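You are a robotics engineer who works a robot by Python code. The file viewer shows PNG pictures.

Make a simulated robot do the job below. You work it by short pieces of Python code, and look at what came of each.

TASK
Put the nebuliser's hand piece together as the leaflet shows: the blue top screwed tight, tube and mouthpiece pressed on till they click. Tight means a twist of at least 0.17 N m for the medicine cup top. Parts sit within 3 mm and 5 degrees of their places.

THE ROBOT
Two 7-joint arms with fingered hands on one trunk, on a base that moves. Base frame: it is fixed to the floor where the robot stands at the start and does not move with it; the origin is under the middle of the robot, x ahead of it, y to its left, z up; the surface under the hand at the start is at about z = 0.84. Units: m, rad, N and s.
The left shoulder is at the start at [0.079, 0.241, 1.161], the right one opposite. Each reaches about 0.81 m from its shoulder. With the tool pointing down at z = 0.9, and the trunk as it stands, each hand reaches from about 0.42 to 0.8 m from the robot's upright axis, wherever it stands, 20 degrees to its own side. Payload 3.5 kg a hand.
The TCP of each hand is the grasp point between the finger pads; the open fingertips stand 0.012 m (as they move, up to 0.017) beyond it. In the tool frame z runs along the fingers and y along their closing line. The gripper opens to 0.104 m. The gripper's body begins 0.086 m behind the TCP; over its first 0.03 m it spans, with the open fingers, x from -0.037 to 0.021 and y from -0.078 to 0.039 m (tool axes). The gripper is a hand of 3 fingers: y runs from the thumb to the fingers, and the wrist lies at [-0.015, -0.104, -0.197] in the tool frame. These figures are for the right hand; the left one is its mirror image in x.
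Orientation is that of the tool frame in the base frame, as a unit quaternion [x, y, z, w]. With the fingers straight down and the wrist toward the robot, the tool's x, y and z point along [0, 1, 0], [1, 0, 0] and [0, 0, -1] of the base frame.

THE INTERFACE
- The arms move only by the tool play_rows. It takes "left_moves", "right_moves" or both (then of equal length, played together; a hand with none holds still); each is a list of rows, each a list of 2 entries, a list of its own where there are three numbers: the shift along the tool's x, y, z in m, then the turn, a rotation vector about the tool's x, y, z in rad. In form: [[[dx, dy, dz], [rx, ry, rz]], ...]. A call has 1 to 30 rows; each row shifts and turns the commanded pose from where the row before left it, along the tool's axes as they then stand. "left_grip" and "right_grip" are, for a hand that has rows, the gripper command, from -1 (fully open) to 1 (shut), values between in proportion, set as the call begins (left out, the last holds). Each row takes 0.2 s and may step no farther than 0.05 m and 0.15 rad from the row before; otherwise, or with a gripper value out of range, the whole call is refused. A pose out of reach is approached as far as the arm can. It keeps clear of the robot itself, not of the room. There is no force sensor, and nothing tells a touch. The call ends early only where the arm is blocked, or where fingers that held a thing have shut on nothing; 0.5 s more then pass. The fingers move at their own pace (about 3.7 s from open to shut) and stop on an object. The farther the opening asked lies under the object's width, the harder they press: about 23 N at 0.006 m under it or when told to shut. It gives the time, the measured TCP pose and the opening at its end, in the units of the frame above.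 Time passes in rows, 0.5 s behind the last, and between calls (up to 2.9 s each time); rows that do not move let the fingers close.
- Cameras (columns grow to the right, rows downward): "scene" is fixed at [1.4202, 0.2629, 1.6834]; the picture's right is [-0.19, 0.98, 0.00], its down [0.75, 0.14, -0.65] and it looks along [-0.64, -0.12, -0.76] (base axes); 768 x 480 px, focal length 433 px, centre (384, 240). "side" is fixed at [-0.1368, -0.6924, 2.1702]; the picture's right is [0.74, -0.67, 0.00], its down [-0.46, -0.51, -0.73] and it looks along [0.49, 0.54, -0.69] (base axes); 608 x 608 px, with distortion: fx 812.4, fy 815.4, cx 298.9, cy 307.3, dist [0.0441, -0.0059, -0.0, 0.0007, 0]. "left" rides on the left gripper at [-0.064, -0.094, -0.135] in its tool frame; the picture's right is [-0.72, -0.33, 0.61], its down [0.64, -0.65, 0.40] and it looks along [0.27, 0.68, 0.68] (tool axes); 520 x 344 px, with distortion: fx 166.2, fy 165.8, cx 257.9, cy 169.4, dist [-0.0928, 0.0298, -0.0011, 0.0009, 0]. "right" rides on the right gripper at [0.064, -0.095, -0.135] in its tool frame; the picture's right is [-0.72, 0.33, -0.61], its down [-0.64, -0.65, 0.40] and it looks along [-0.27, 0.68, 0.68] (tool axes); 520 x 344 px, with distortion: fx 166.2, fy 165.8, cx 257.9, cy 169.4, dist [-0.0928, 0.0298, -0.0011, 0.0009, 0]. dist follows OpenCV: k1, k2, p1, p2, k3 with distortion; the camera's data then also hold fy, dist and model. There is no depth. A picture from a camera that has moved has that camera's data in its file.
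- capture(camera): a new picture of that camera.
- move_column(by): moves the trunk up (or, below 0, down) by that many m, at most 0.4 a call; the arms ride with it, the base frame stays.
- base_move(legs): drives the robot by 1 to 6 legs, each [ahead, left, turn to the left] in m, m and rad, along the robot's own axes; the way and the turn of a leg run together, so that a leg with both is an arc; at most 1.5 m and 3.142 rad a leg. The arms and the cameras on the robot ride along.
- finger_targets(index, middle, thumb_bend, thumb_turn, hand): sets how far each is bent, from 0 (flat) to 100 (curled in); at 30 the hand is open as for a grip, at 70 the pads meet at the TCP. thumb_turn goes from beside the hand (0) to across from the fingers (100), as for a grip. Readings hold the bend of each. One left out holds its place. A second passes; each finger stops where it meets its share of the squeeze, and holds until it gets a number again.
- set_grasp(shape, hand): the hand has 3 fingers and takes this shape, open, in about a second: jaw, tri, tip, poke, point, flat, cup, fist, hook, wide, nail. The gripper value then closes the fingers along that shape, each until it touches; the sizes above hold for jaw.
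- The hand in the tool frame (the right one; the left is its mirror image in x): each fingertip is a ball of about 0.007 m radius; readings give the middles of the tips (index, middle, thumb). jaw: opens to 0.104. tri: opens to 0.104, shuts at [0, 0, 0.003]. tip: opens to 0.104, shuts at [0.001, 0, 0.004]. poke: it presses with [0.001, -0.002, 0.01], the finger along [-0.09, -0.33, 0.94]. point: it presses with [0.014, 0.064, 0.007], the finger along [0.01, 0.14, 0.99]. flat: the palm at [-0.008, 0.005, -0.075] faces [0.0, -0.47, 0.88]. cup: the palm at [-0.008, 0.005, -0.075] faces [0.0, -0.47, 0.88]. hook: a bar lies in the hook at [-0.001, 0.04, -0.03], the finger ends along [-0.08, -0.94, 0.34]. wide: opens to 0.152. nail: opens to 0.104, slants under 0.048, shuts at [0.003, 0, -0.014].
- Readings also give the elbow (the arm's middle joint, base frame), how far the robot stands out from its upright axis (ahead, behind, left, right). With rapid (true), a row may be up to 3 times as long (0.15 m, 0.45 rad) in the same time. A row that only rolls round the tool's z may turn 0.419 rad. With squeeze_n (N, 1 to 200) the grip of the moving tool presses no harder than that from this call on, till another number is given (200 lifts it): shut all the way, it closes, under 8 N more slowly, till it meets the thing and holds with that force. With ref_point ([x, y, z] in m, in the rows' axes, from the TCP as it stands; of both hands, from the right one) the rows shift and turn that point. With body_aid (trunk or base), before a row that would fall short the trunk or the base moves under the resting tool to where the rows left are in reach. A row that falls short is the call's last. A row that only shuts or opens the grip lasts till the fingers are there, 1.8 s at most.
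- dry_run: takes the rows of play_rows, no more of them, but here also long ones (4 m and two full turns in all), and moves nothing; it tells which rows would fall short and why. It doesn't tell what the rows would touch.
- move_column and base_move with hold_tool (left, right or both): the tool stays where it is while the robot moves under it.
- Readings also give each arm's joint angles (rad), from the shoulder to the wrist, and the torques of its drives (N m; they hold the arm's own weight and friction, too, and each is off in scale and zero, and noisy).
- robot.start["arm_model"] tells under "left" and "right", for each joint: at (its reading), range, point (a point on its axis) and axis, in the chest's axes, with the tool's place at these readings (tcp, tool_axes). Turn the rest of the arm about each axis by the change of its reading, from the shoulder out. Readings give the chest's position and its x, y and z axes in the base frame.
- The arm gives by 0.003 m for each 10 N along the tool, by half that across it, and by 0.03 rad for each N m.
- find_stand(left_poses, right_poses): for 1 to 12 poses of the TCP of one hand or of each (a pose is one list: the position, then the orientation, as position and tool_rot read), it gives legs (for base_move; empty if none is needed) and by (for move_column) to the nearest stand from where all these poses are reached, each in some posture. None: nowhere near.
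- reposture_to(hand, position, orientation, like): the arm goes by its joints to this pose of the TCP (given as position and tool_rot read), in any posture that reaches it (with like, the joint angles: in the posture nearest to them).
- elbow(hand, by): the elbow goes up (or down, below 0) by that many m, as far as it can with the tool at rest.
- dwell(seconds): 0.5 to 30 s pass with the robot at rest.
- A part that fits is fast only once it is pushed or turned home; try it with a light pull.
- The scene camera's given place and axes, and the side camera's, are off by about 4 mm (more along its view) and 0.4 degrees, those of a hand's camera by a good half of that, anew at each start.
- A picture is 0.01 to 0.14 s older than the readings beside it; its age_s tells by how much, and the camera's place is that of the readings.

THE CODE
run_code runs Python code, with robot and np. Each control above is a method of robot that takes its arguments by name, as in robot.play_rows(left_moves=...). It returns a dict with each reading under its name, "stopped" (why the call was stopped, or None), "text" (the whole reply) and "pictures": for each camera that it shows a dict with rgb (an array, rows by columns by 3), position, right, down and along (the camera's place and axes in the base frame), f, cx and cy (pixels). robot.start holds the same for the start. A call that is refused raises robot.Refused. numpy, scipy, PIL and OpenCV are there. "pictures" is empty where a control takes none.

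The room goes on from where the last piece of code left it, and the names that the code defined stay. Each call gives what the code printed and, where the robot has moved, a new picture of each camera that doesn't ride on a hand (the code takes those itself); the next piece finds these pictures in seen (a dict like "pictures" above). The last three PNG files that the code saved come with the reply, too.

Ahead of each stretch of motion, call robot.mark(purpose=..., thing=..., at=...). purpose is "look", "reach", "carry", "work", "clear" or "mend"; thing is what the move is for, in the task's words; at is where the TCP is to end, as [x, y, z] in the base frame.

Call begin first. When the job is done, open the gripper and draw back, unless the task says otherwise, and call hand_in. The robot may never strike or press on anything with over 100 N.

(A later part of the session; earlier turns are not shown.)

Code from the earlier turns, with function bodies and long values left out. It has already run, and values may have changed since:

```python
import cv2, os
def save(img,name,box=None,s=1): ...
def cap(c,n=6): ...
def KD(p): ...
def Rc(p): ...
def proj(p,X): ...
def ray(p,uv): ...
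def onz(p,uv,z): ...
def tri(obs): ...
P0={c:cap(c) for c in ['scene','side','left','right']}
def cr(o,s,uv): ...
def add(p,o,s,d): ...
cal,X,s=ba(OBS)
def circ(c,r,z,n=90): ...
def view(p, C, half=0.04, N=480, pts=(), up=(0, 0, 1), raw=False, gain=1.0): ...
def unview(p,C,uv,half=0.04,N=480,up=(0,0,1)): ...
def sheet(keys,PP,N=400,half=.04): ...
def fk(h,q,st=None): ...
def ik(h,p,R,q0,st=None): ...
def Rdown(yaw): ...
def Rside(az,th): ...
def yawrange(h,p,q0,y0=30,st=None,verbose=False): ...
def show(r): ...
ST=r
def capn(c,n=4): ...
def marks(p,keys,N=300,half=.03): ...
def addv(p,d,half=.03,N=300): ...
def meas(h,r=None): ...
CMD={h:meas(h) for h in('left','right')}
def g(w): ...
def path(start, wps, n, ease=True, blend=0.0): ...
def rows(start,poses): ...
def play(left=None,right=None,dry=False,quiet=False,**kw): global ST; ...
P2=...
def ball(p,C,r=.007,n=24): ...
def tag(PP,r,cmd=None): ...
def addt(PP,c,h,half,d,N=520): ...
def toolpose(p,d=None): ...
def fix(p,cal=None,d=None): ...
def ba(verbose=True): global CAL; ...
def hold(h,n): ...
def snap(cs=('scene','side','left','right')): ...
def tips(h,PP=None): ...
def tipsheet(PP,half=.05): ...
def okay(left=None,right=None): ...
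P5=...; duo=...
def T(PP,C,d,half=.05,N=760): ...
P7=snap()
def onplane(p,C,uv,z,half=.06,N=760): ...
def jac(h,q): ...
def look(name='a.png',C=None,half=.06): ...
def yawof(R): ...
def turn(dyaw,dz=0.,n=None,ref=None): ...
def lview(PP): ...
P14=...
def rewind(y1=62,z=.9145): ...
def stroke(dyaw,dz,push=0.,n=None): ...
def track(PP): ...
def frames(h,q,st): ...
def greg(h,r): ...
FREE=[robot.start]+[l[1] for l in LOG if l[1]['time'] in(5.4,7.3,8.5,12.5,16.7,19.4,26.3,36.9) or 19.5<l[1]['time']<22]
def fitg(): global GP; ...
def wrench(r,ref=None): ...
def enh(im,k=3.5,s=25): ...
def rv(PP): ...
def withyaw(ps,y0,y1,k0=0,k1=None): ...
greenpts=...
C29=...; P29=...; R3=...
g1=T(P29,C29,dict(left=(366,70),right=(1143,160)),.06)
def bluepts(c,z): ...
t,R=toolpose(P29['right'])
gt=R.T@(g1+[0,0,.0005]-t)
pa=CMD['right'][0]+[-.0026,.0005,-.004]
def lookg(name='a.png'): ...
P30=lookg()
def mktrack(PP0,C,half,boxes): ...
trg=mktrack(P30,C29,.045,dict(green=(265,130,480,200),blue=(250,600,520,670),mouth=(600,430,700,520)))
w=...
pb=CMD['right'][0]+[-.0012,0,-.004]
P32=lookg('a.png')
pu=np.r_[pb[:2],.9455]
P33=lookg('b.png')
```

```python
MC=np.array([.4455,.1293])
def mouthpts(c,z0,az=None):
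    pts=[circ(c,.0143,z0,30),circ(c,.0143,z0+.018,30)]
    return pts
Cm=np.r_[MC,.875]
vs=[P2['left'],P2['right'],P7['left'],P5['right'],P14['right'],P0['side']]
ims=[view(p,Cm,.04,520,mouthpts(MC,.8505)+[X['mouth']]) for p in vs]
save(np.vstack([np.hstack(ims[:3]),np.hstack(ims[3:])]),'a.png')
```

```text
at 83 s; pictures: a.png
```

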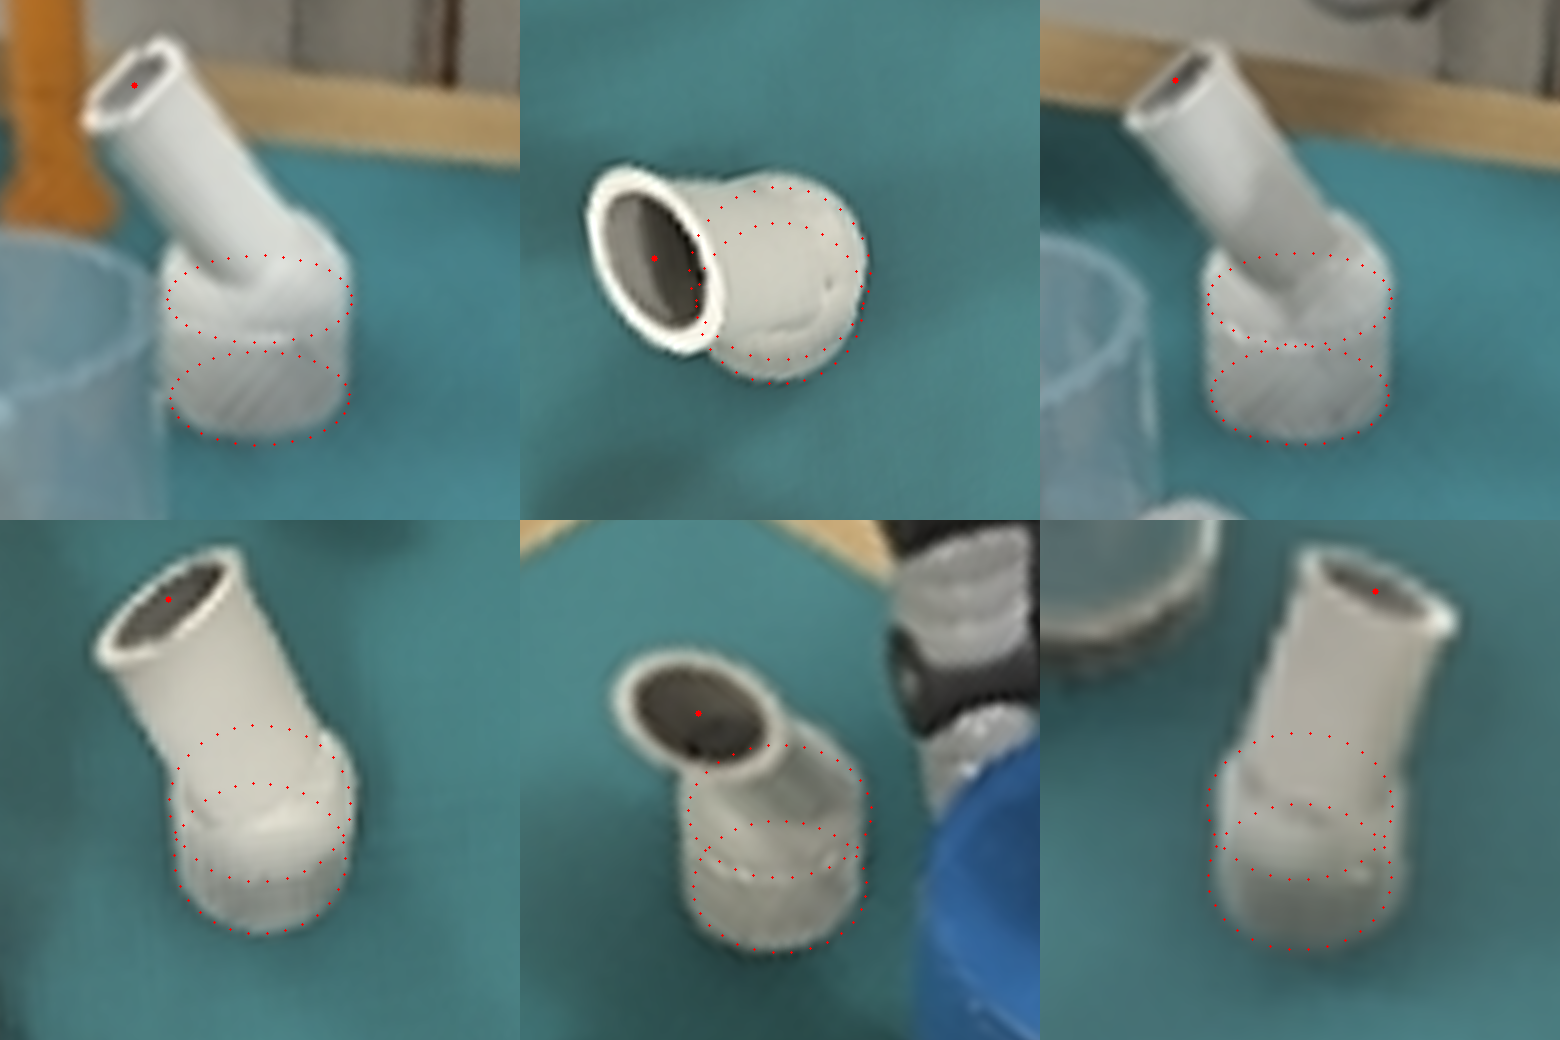

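```python
MC=np.array([.4461,.1292]); RM=Rdown(17); mt=np.array([-.0022,-.0008,0])
pM=np.r_[MC,.867]-RM@mt-[.0012,.0003,0]
p,R=CMD['right']
tp1=[(p-[0,0,.0025],R)]*4+path((p,R),[(np.r_[p[:2],.986],R)],4,ease=False)
p1=tp1[-1]
tp2=withyaw(path(p1,[(np.r_[pM[:2],.975],RM),(np.r_[pM[:2],.922],RM)],9,blend=.018),45,17,0,7)
if okay(right=tp1+tp2+[(pM,RM)]):
    robot.mark(purpose='clear',thing='green tube',at=p1[0].tolist())
    play(right=tp1,right_grip=g(.068),quiet=True); FREE.append(ST)
    P34=snap()
    robot.mark(purpose='reach',thing='mouthpiece',at=pM.tolist())
    play(right=tp2); FREE.append(ST)
    P35=snap(); Cm=np.r_[MC,.89]
    save(np.hstack([view(P35[c],Cm,.06,600,mouthpts(MC,.8505)+[X['mouth']]+[ball(P35[c],t) for t in tips('right',P35)]) for c in('left','right','scene')]),'a.png')
    t,R=toolpose(P35['right']); print(t-CMD['right'][0],R.T@(np.r_[MC,t[2]]-t))
    Cb=np.array([.450,.205,.915]); pts=greenpts(Cb,.965)+[circ(Cb,.024,.862,40),circ(Cb,.024,.8505,40),circ(Cb,.0253,.918,40)]
    save(np.hstack([view(P34[c],Cb,.07,600,pts) for c in('left','right','scene')]),'b.png')
```

```text
left err mm [-0.3  0.   0.5] mrad [ 1.8 -0.8 -1.2] w 0.0338 tq [5.73, 2.78, 2.61, 3.4, -0.16, 0.08, -0.08]
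right err mm [ 0.4  0.2 -0.2] mrad [ 1.1 -2.6 -3.1] w 0.0674 tq [10.41, 0.15, 5.07, -1.89, -0.1, -0.21, -0.09]
t 87.2 stopped None
left [0.4514, 0.203, 0.8786] [0.581, 0.579, -0.405, 0.404] w 0.033 [59.0, 57.0, 56.0, 100.0] 
  tips [[-0.0072, 0.0206, 0.0047], [0.011, 0.0241, 0.0045], [-0.0013, -0.0282, 0.003]] 
  q [0.387, 0.541, -0.763, 2.016, 0.585, -0.469, 1.321] tq [6.12, 2.24, 2.27, 3.45, -0.02, 0.24, -0.08]
right [0.4458, 0.1314, 0.9227] [0.594, 0.805, 0.002, 0.002] w 0.0674 [44.0, 44.0, 44.0, 99.0] 
  tips [[0.0066, 0.0413, 0.0043], [-0.0111, 0.0405, 0.003], [0.0021, -0.043, 0.0031]] 
  q [2.039, 0.609, -2.054, 2.285, -2.292, 1.11, -1.52] tq [9.76, -0.16, 4.32, -1.19, -0.31, 0.03, -0.1]
base [-0.0005, 0.218, -0.003] chest [0.0596, 0.2203, 1.163]
left err mm [-0.2  0.2  0.3] mrad [ 3.8 -0.5 -3.1] 
right err mm [0.8 0.2 0.7] mrad [ 0.8 -5.6  2.7] 
[0.0006 0.     0.0001] [-0.0021 -0.0001 -0.    ]
at 87 s; pictures: scene, side, a.png, b.png
```

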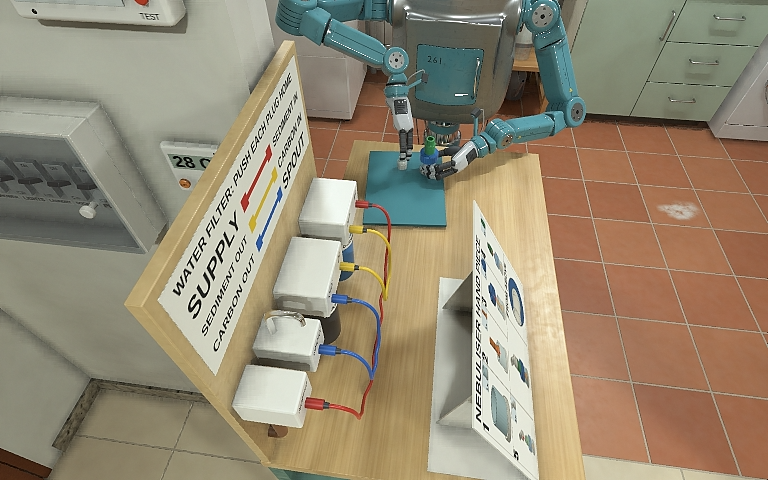

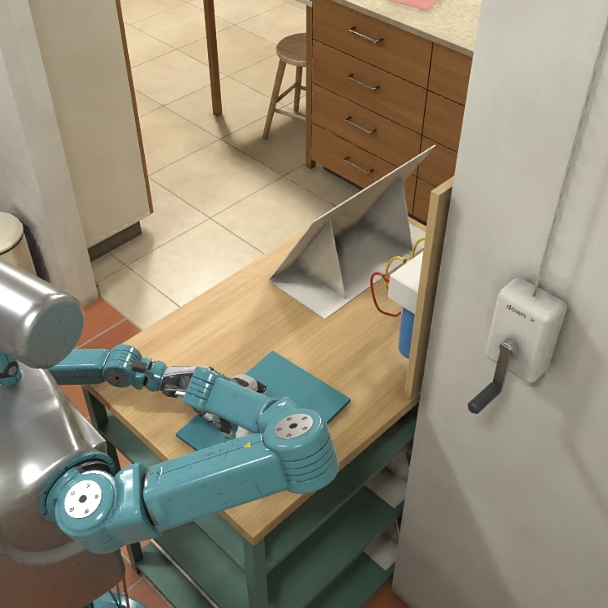

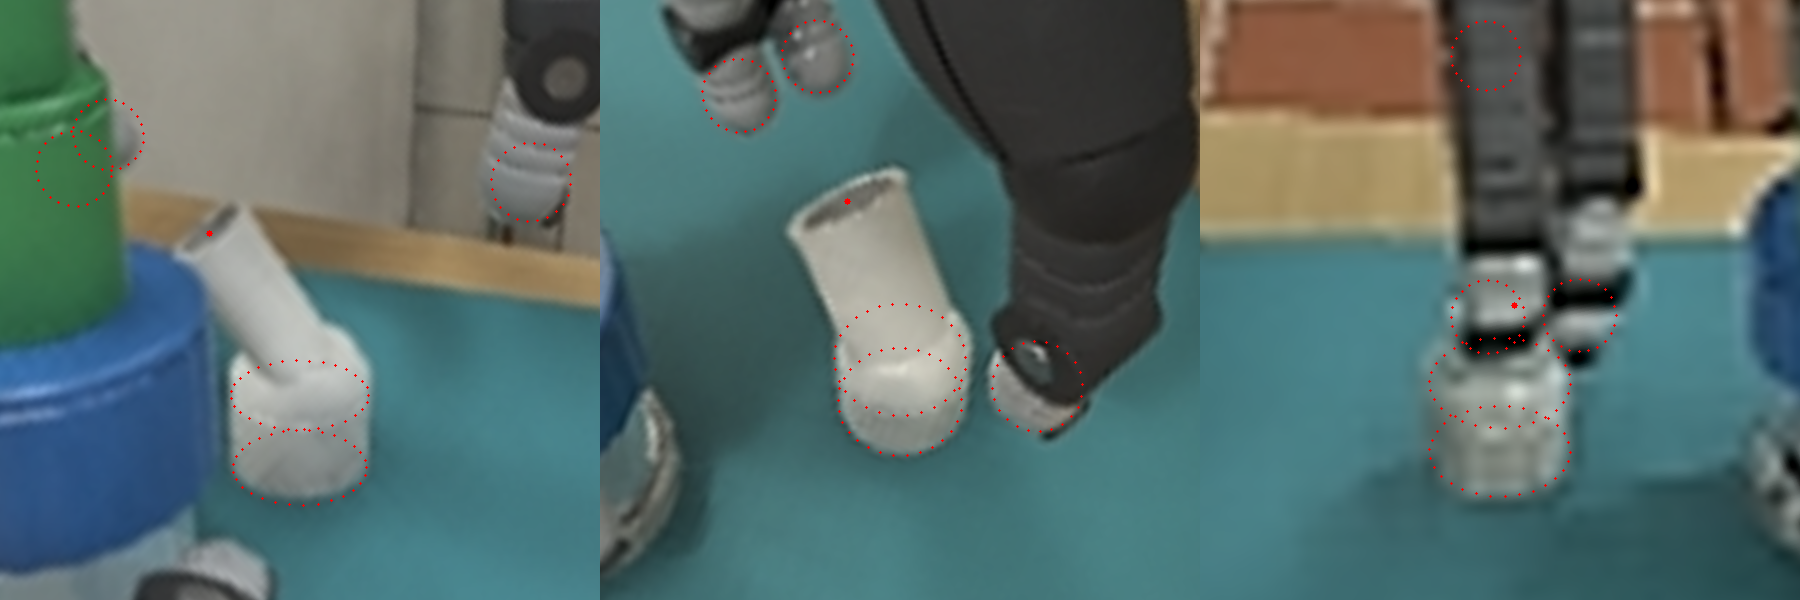

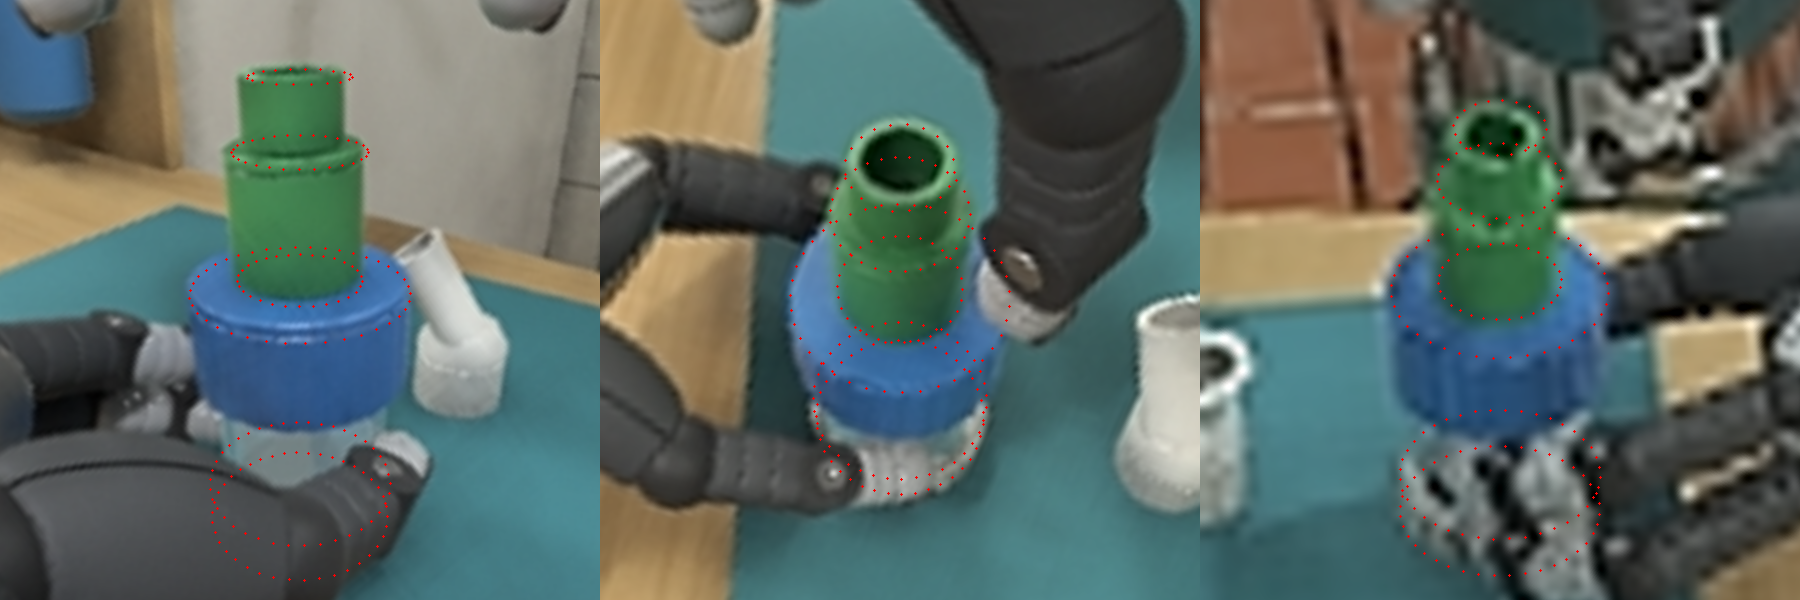

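```python
GT=T(P34,Cb,dict(left=(292,73),right=(901,160)),.07,600)
pM=np.r_[pM[:2]+[.0003,0],.8675]
robot.mark(purpose='reach',thing='mouthpiece',at=pM.tolist())
play(right=path(CMD['right'],[(pM,RM)],6),right_grip=g(.062),quiet=True)
play(right=hold('right',1),right_grip=1,squeeze_n=12)
P36=snap(('left','right'))
save(np.hstack([view(P36[c],Cm,.05,700,mouthpts(MC,.8505)+[X['mouth']]+[ball(P36[c],t) for t in tips('right',P36)]) for c in('left','right')]),'c.png')
t,R=toolpose(P36['right']); mt=R.T@(np.r_[MC,.8505]-t); mo=R.T@(X['mouth']-t); print(mt)
if .015<ST['right_grip_width']<.030:
    p1=GT+[0,0,.007]-R3@mt-[.001,0,0]; zt=p1[2]+.010
    Rp=path(CMD['right'],[(np.r_[pM[:2],zt],RM),(np.r_[p1[:2],zt],R3),(p1,R3)],14,blend=.018)
    Rp=withyaw(Rp,17,45,3,13)
    if okay(right=Rp):
        robot.mark(purpose='carry',thing='mouthpiece onto the green tube',at=(p1-[0,0,.021]).tolist())
        play(right=Rp); FREE.append(ST)
        P37=snap(); C37=np.r_[GT[:2],.975]
        t,R=toolpose(P37['right']); b=t+R@mt
        pts=mouthpts(b,b[2])+[t+R@mo]+greenpts(GT,GT[2])
        save(duo(P37,C37,pts,.06),'a.png'); save(duo(P37,C37,pts,.06,cs=('scene','side')),'b.png'); print(b)
```

```text
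[0.4517 0.2052 0.9654] [array([0.1, 0.3]), array([ 0.2, -0.2])]
left err mm [-0.1  0.1  0.3] mrad [ 3.8 -0.5 -3.1] w 0.033 tq [6.07, 2.41, 2.51, 3.71, -0.09, 0.16, -0.02]
right err mm [ 2.6  0.1 -0.4] mrad [ 0.8 -5.6  2.7] w 0.0627 tq [9.67, -0.68, 4.31, -0.11, -0.42, 0.09, -0.06]
t 91.1 stopped None
left [0.4515, 0.2029, 0.8786] [0.581, 0.579, -0.405, 0.404] w 0.033 [59.0, 57.0, 56.0, 100.0] 
  tips [[-0.0072, 0.0206, 0.0047], [0.011, 0.0241, 0.0045], [-0.0013, -0.0282, 0.003]] 
  q [0.387, 0.541, -0.764, 2.016, 0.585, -0.469, 1.321] tq [5.94, 2.56, 2.42, 3.67, -0.08, 0.14, -0.06]
right [0.4478, 0.1311, 0.8671] [0.594, 0.805, 0.002, 0.002] w 0.0208 [64.0, 63.0, 60.0, 100.0] 
  tips [[0.0057, 0.0147, 0.0035], [-0.0117, 0.0172, 0.0034], [0.0005, -0.0195, 0.0035]] 
  q [1.885, 0.581, -2.107, 2.227, -2.482, 1.098, -1.461] tq [9.79, -0.6, 4.45, -0.05, -0.35, 0.13, -0.07]
base [-0.0005, 0.218, -0.003] chest [0.0597, 0.2203, 1.163]
left err mm [-0.1  0.1  0.3] mrad [ 3.8 -0.5 -3.1] 
right err mm [ 2.5 -0.1 -0.4] mrad [ 0.8 -5.6  2.7] 
[-0.0013 -0.0019  0.0159]
t 94.3 stopped None
left [0.4514, 0.2033, 0.8776] [0.581, 0.579, -0.405, 0.404] w 0.033 [59.0, 57.0, 56.0, 100.0] 
  tips [[-0.0072, 0.0206, 0.0047], [0.011, 0.0241, 0.0045], [-0.0014, -0.0274, 0.0029]] 
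  q [0.387, 0.541, -0.764, 2.016, 0.585, -0.469, 1.319] tq [5.91, 2.74, 2.39, 3.69, -0.05, 0.17, -0.02]
right [0.453, 0.2086, 0.9888] [0.382, 0.924, 0.0, 0.001] w 0.0201 [64.0, 63.0, 60.0, 100.0] 
  tips [[0.0057, 0.0147, 0.0035], [-0.0103, 0.0167, 0.0044], [0.0005, -0.0195, 0.0035]] 
  q [2.166, 0.489, -1.951, 2.08, -1.869, 0.806, -2.152] tq [10.34, 0.38, 4.92, -1.69, -0.22, -0.29, -0.02]
base [-0.0005, 0.218, -0.003] chest [0.0598, 0.2203, 1.1631]
left err mm [-0.2  0.5 -0.7] mrad [ 3.8 -0.5 -3.1] 
right err mm [1.8 1.2 0.6] mrad [-0.8 -1.8  1.4] 
[0.4523 0.2055 0.9719]
at 94 s; pictures: scene, side, c.png, a.png, b.png
```

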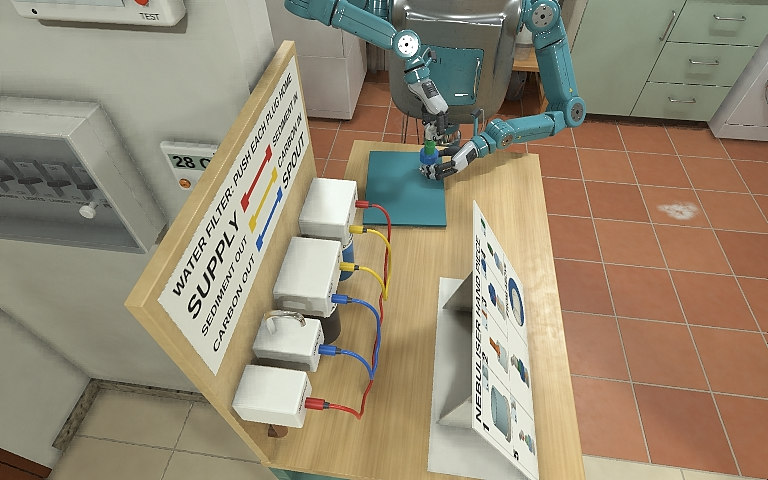

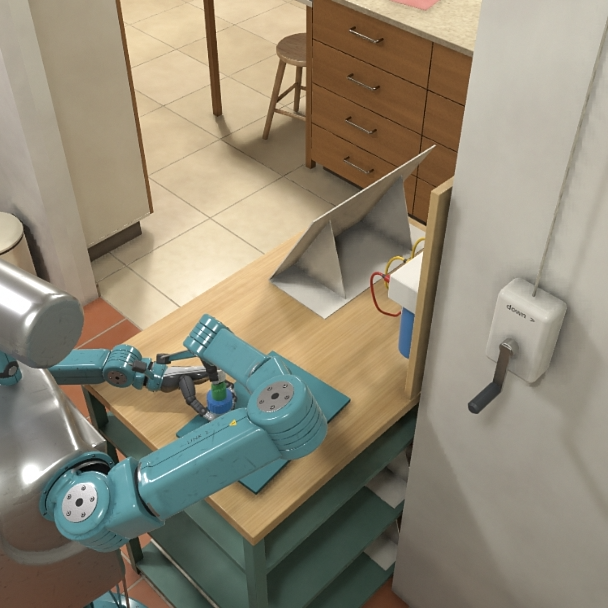

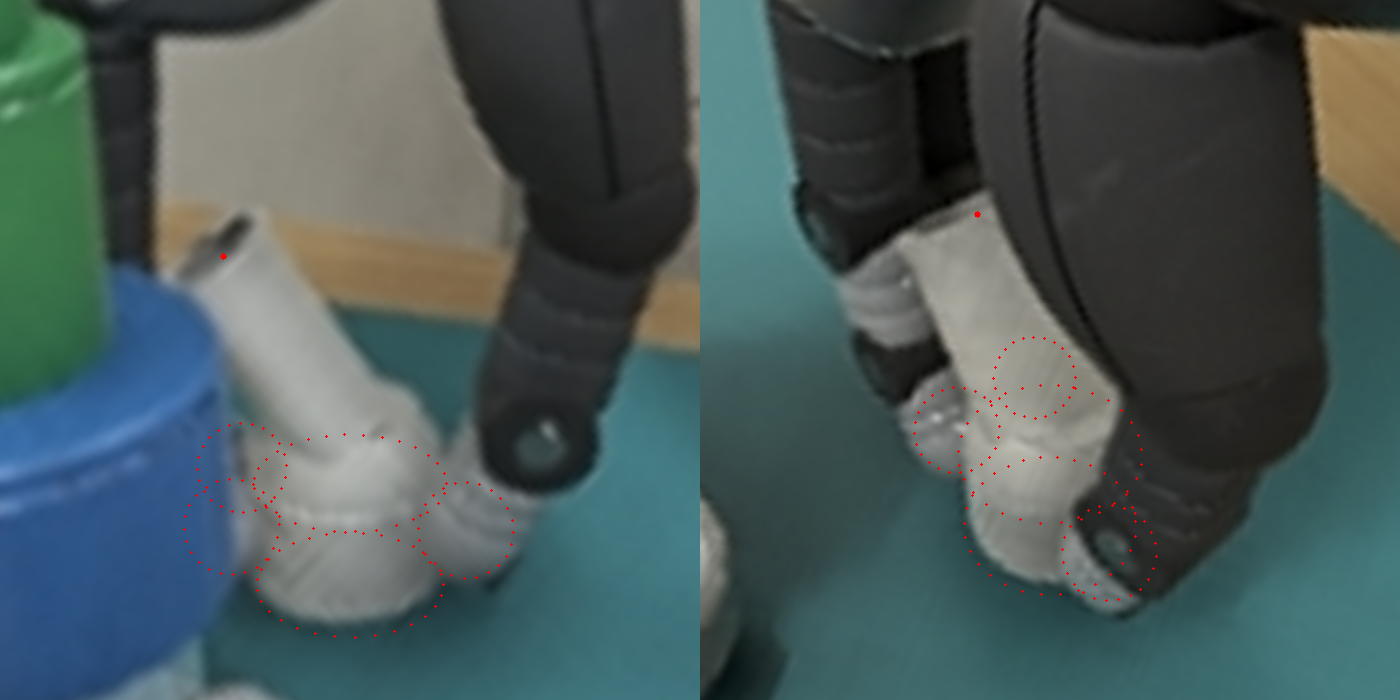

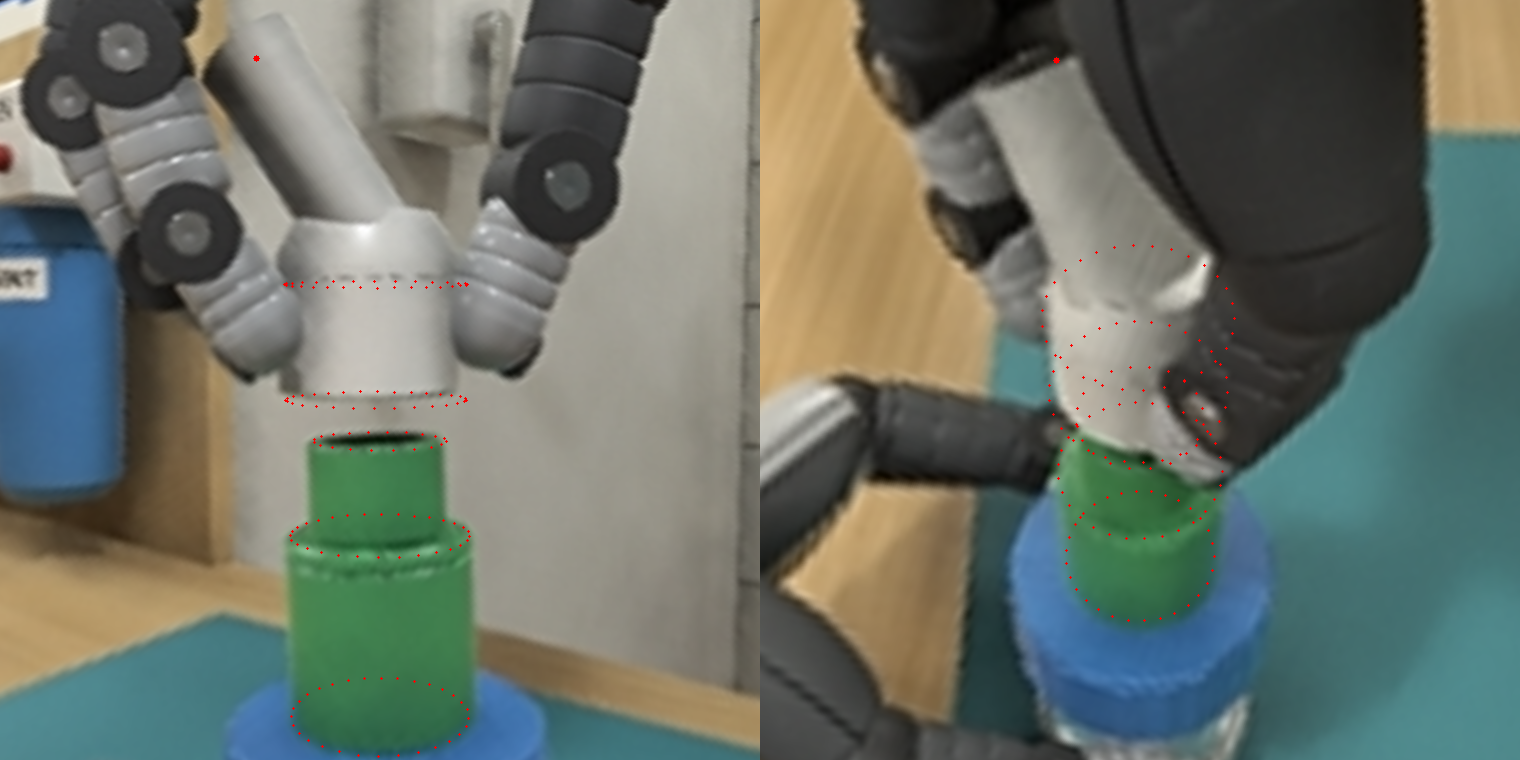

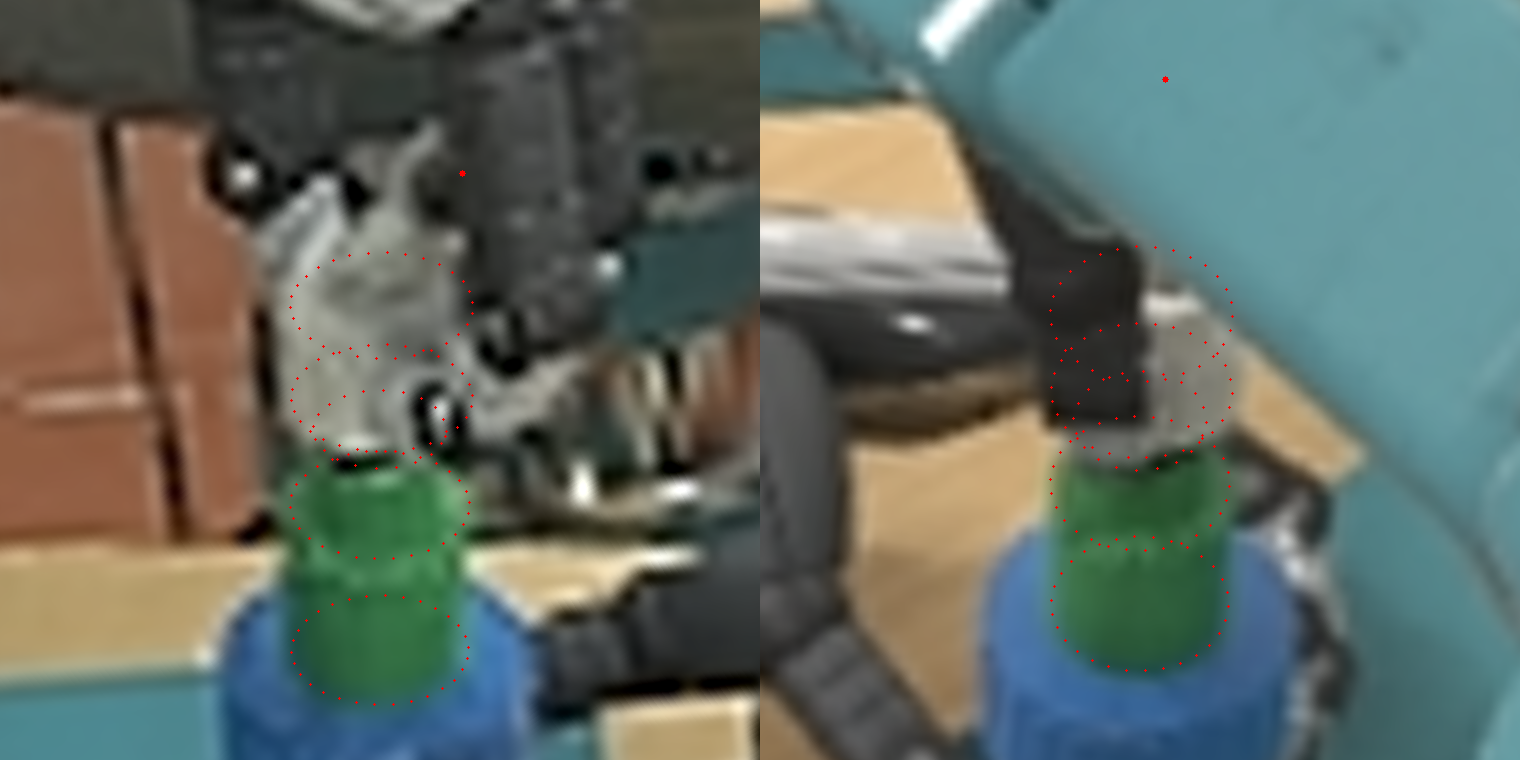

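```python
mb=b+[.0020,-.0004,.0010]; g2=GT+[.0008,0,0]
pts=mouthpts(mb,mb[2])+greenpts(g2,g2[2])[:2]
save(duo(P37,C37-[0,0,.004],pts,.03),'a.png'); save(duo(P37,C37-[0,0,.004],pts,.03,cs=('scene','side')),'b.png'); print(mb-g2)
```

```text
[ 0.0017 -0.0001  0.0076]
at 94 s; pictures: a.png, b.png
```

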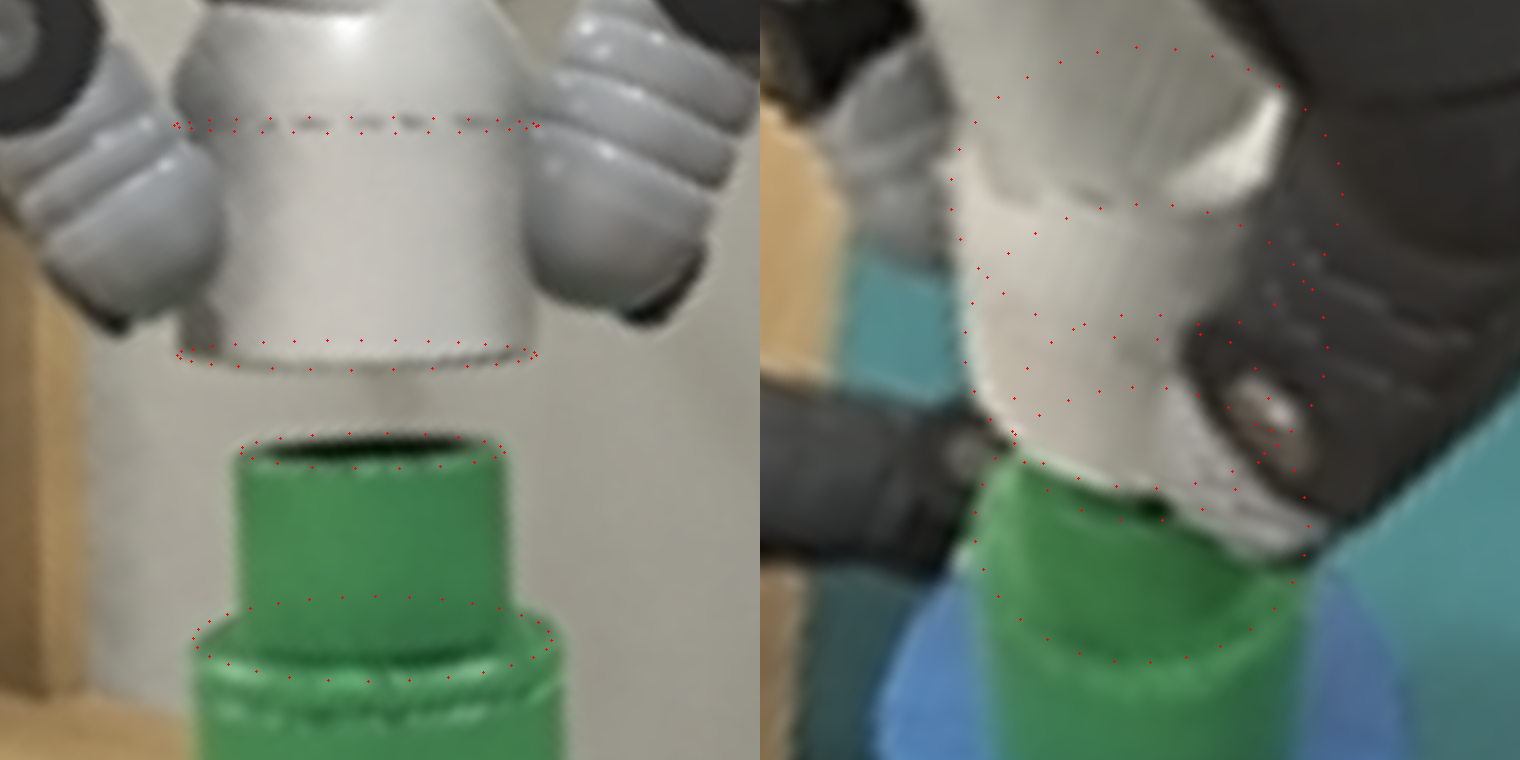

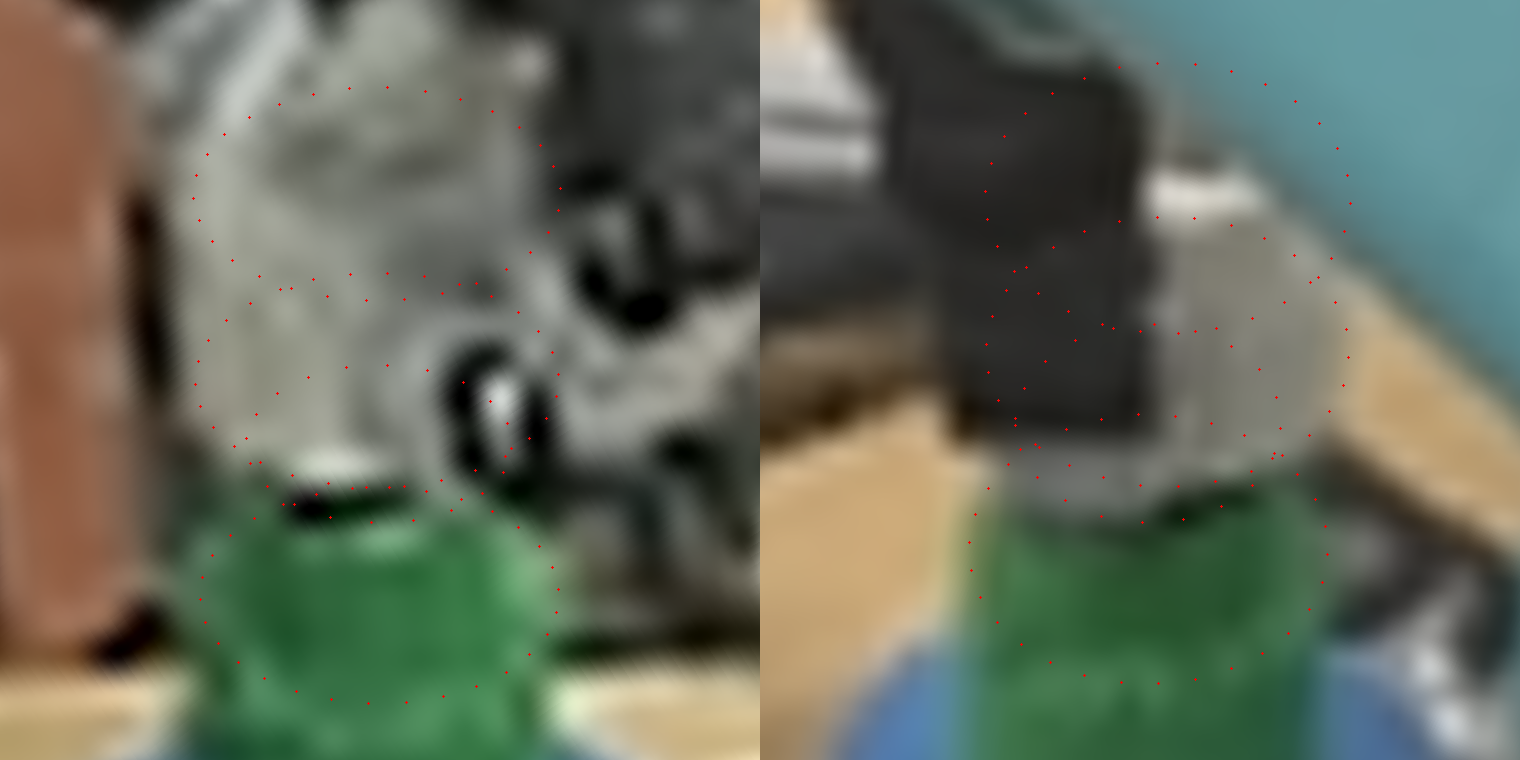

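```python
t,R=toolpose(P37['right']); mt=R.T@(mb-t)
z0=CMD['right'][0][2]
pa=CMD['right'][0]+[-.0018,.0001,-.004]; pb=np.r_[pa[:2],z0-.013]
robot.mark(purpose='carry',thing='mouthpiece onto the green tube',at=np.r_[pa[:2],z0-.022].tolist())
play(right=path(CMD['right'],[(pa,R3),(pb,R3)],5),quiet=True); w=wrench(ST)[0]; print('WRENCH',np.round(w,2))
if w[2]>-3:
    pb=pb+[-.0008,0,-.009]
    play(right=path(CMD['right'],[(pb,R3)],4),quiet=True,squeeze_n=200,right_grip=1); w=wrench(ST)[0]; print('WRENCH',np.round(w,2))
C38=np.r_[GT[:2],.955]
def lookm(name='a.png'):
    PP=snap(('left','right')); t,R=toolpose(PP['right']); b=t+R@mt
    save(duo(PP,C38,mouthpts(b,b[2]),.05),name); print('mouth bottom by hand',b,'cmd',CMD['right'][0]); return PP
P38=lookm()
```

```text
left err mm [-0.4  0.4 -0.8] mrad [ 3.8 -2.8 -1.5] w 0.033 tq [5.98, 2.16, 2.69, 3.66, -0.04, 0.25, -0.01]
right err mm [ 1.5 -0.4  0.5] mrad [ 1.1 -2.6 -0.5] w 0.0201 tq [9.44, -0.63, 3.84, -1.86, -0.06, -0.02, -0.08]
WRENCH [ 0.87  0.04 -2.62 -0.04  0.1   0.02]
left err mm [-0.6  0.6 -0.7] mrad [ 3.8 -2.8 -1.5] w 0.0332 tq [6.04, 2.79, 2.45, 3.91, 0.01, 0.31, 0.0]
right err mm [1.6 1.6 3.7] mrad [ 0.3 -4.5  1.4] w 0.018 tq [7.7, -1.15, 2.39, -1.62, 0.1, 0.32, -0.12]
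WRENCH [ 1.52  0.59 -7.29 -0.11  0.09 -0.01]
mouth bottom by hand [0.4513 0.2058 0.9532] cmd [0.4486 0.2075 0.9662]
at 97 s; pictures: scene, side, a.png
```

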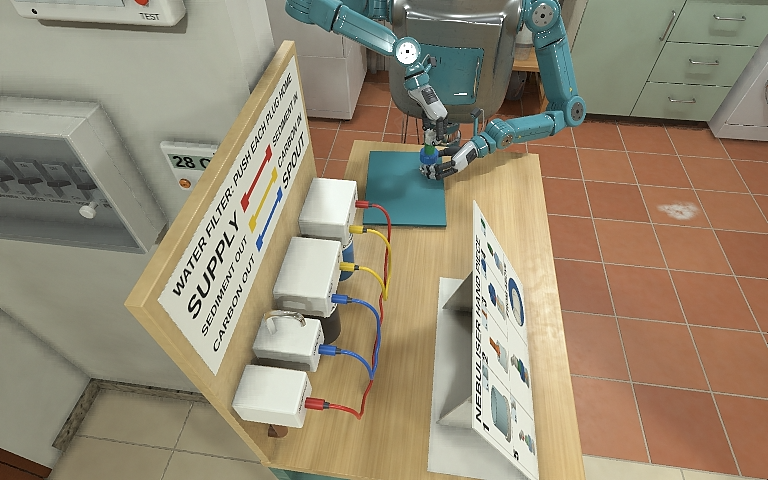

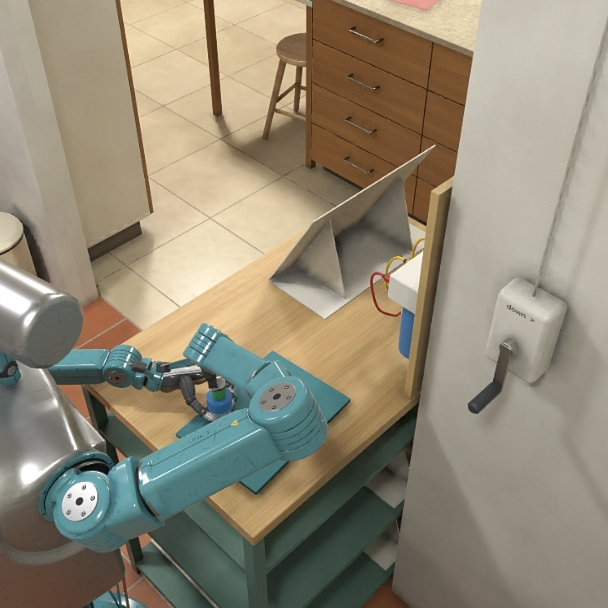

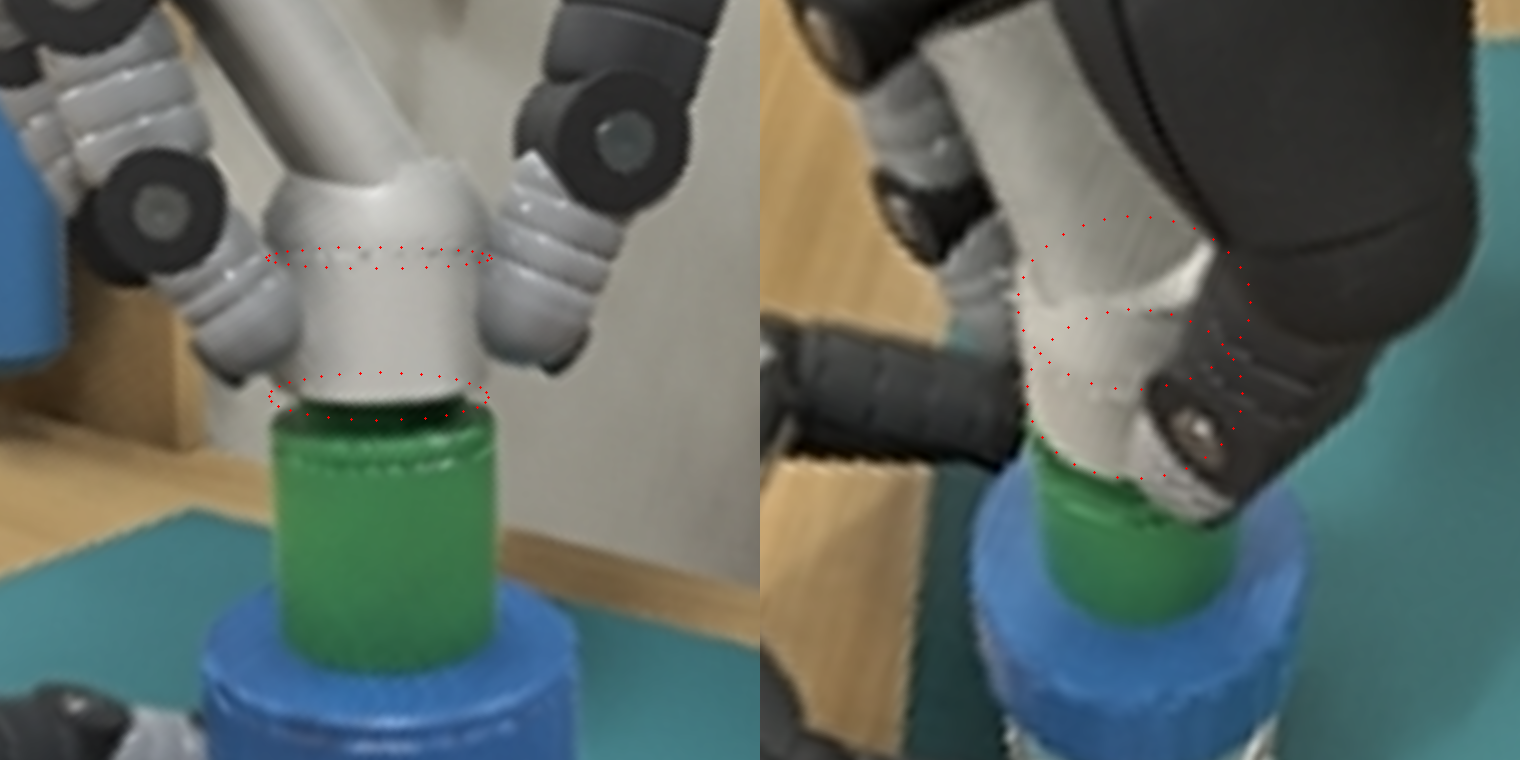

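```python
trm=mktrack(P38,C38,.05,dict(mouth=(290,130,480,210),green=(280,600,500,690),blue=(190,640,590,750)))
robot.mark(purpose='work',thing='mouthpiece: press it on till it clicks',at=(CMD['right'][0]-[0,0,.003]).tolist())
for k in range(2):
    pb=CMD['right'][0]+[-.0004,0,-.004]
    play(right=path(CMD['right'],[(pb,R3)],3),quiet=True); w=wrench(ST)[0]; print('WRENCH',np.round(w,2))
    P39=lookm('ab'[k]+'.png'); trm(P39)
    if w[2]<-18 or ST['stopped']: break
```

```text
left err mm [-0.7  0.3 -0.6] mrad [ 1.8 -6.4 -4.2] w 0.0339 tq [6.16, 2.19, 2.72, 3.45, 0.02, 0.19, 0.01]
right err mm [-0.3  1.3  5.1] mrad [-0.4 -6.3  1.4] w 0.018 tq [7.27, -0.93, 2.16, -1.28, 0.06, 0.26, -0.11]
WRENCH [ 1.33  0.78 -8.36 -0.02  0.01 -0.02]
mouth bottom by hand [0.4504 0.2055 0.9498] cmd [0.4482 0.2075 0.9622]
right/down mm {'mouth': (0.13, 4.08, 0.98), 'green': (-0.13, 0.39, 0.99), 'blue': (-0.13, 0.39, 0.98)}
left err mm [-0.7  0.4 -0.5] mrad [ 3.8 -4.4 -3.8] w 0.034 tq [5.72, 3.09, 2.68, 4.19, 0.02, 0.27, -0.03]
right err mm [0.1 0.5 4.9] mrad [ 1.4 -7.1  1.4] w 0.0184 tq [6.34, -1.46, 1.17, -1.05, 0.17, 0.44, -0.11]
WRENCH [  1.48   1.34 -11.35  -0.07  -0.04  -0.08]
mouth bottom by hand [0.4502 0.2053 0.9464] cmd [0.4478 0.2075 0.9582]
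right/down mm {'mouth': (0.26, 5.79, 0.98), 'green': (-0.13, 0.66, 0.99), 'blue': (-0.26, 0.66, 0.95)}
at 99 s; pictures: scene, side, a.png, b.png
```

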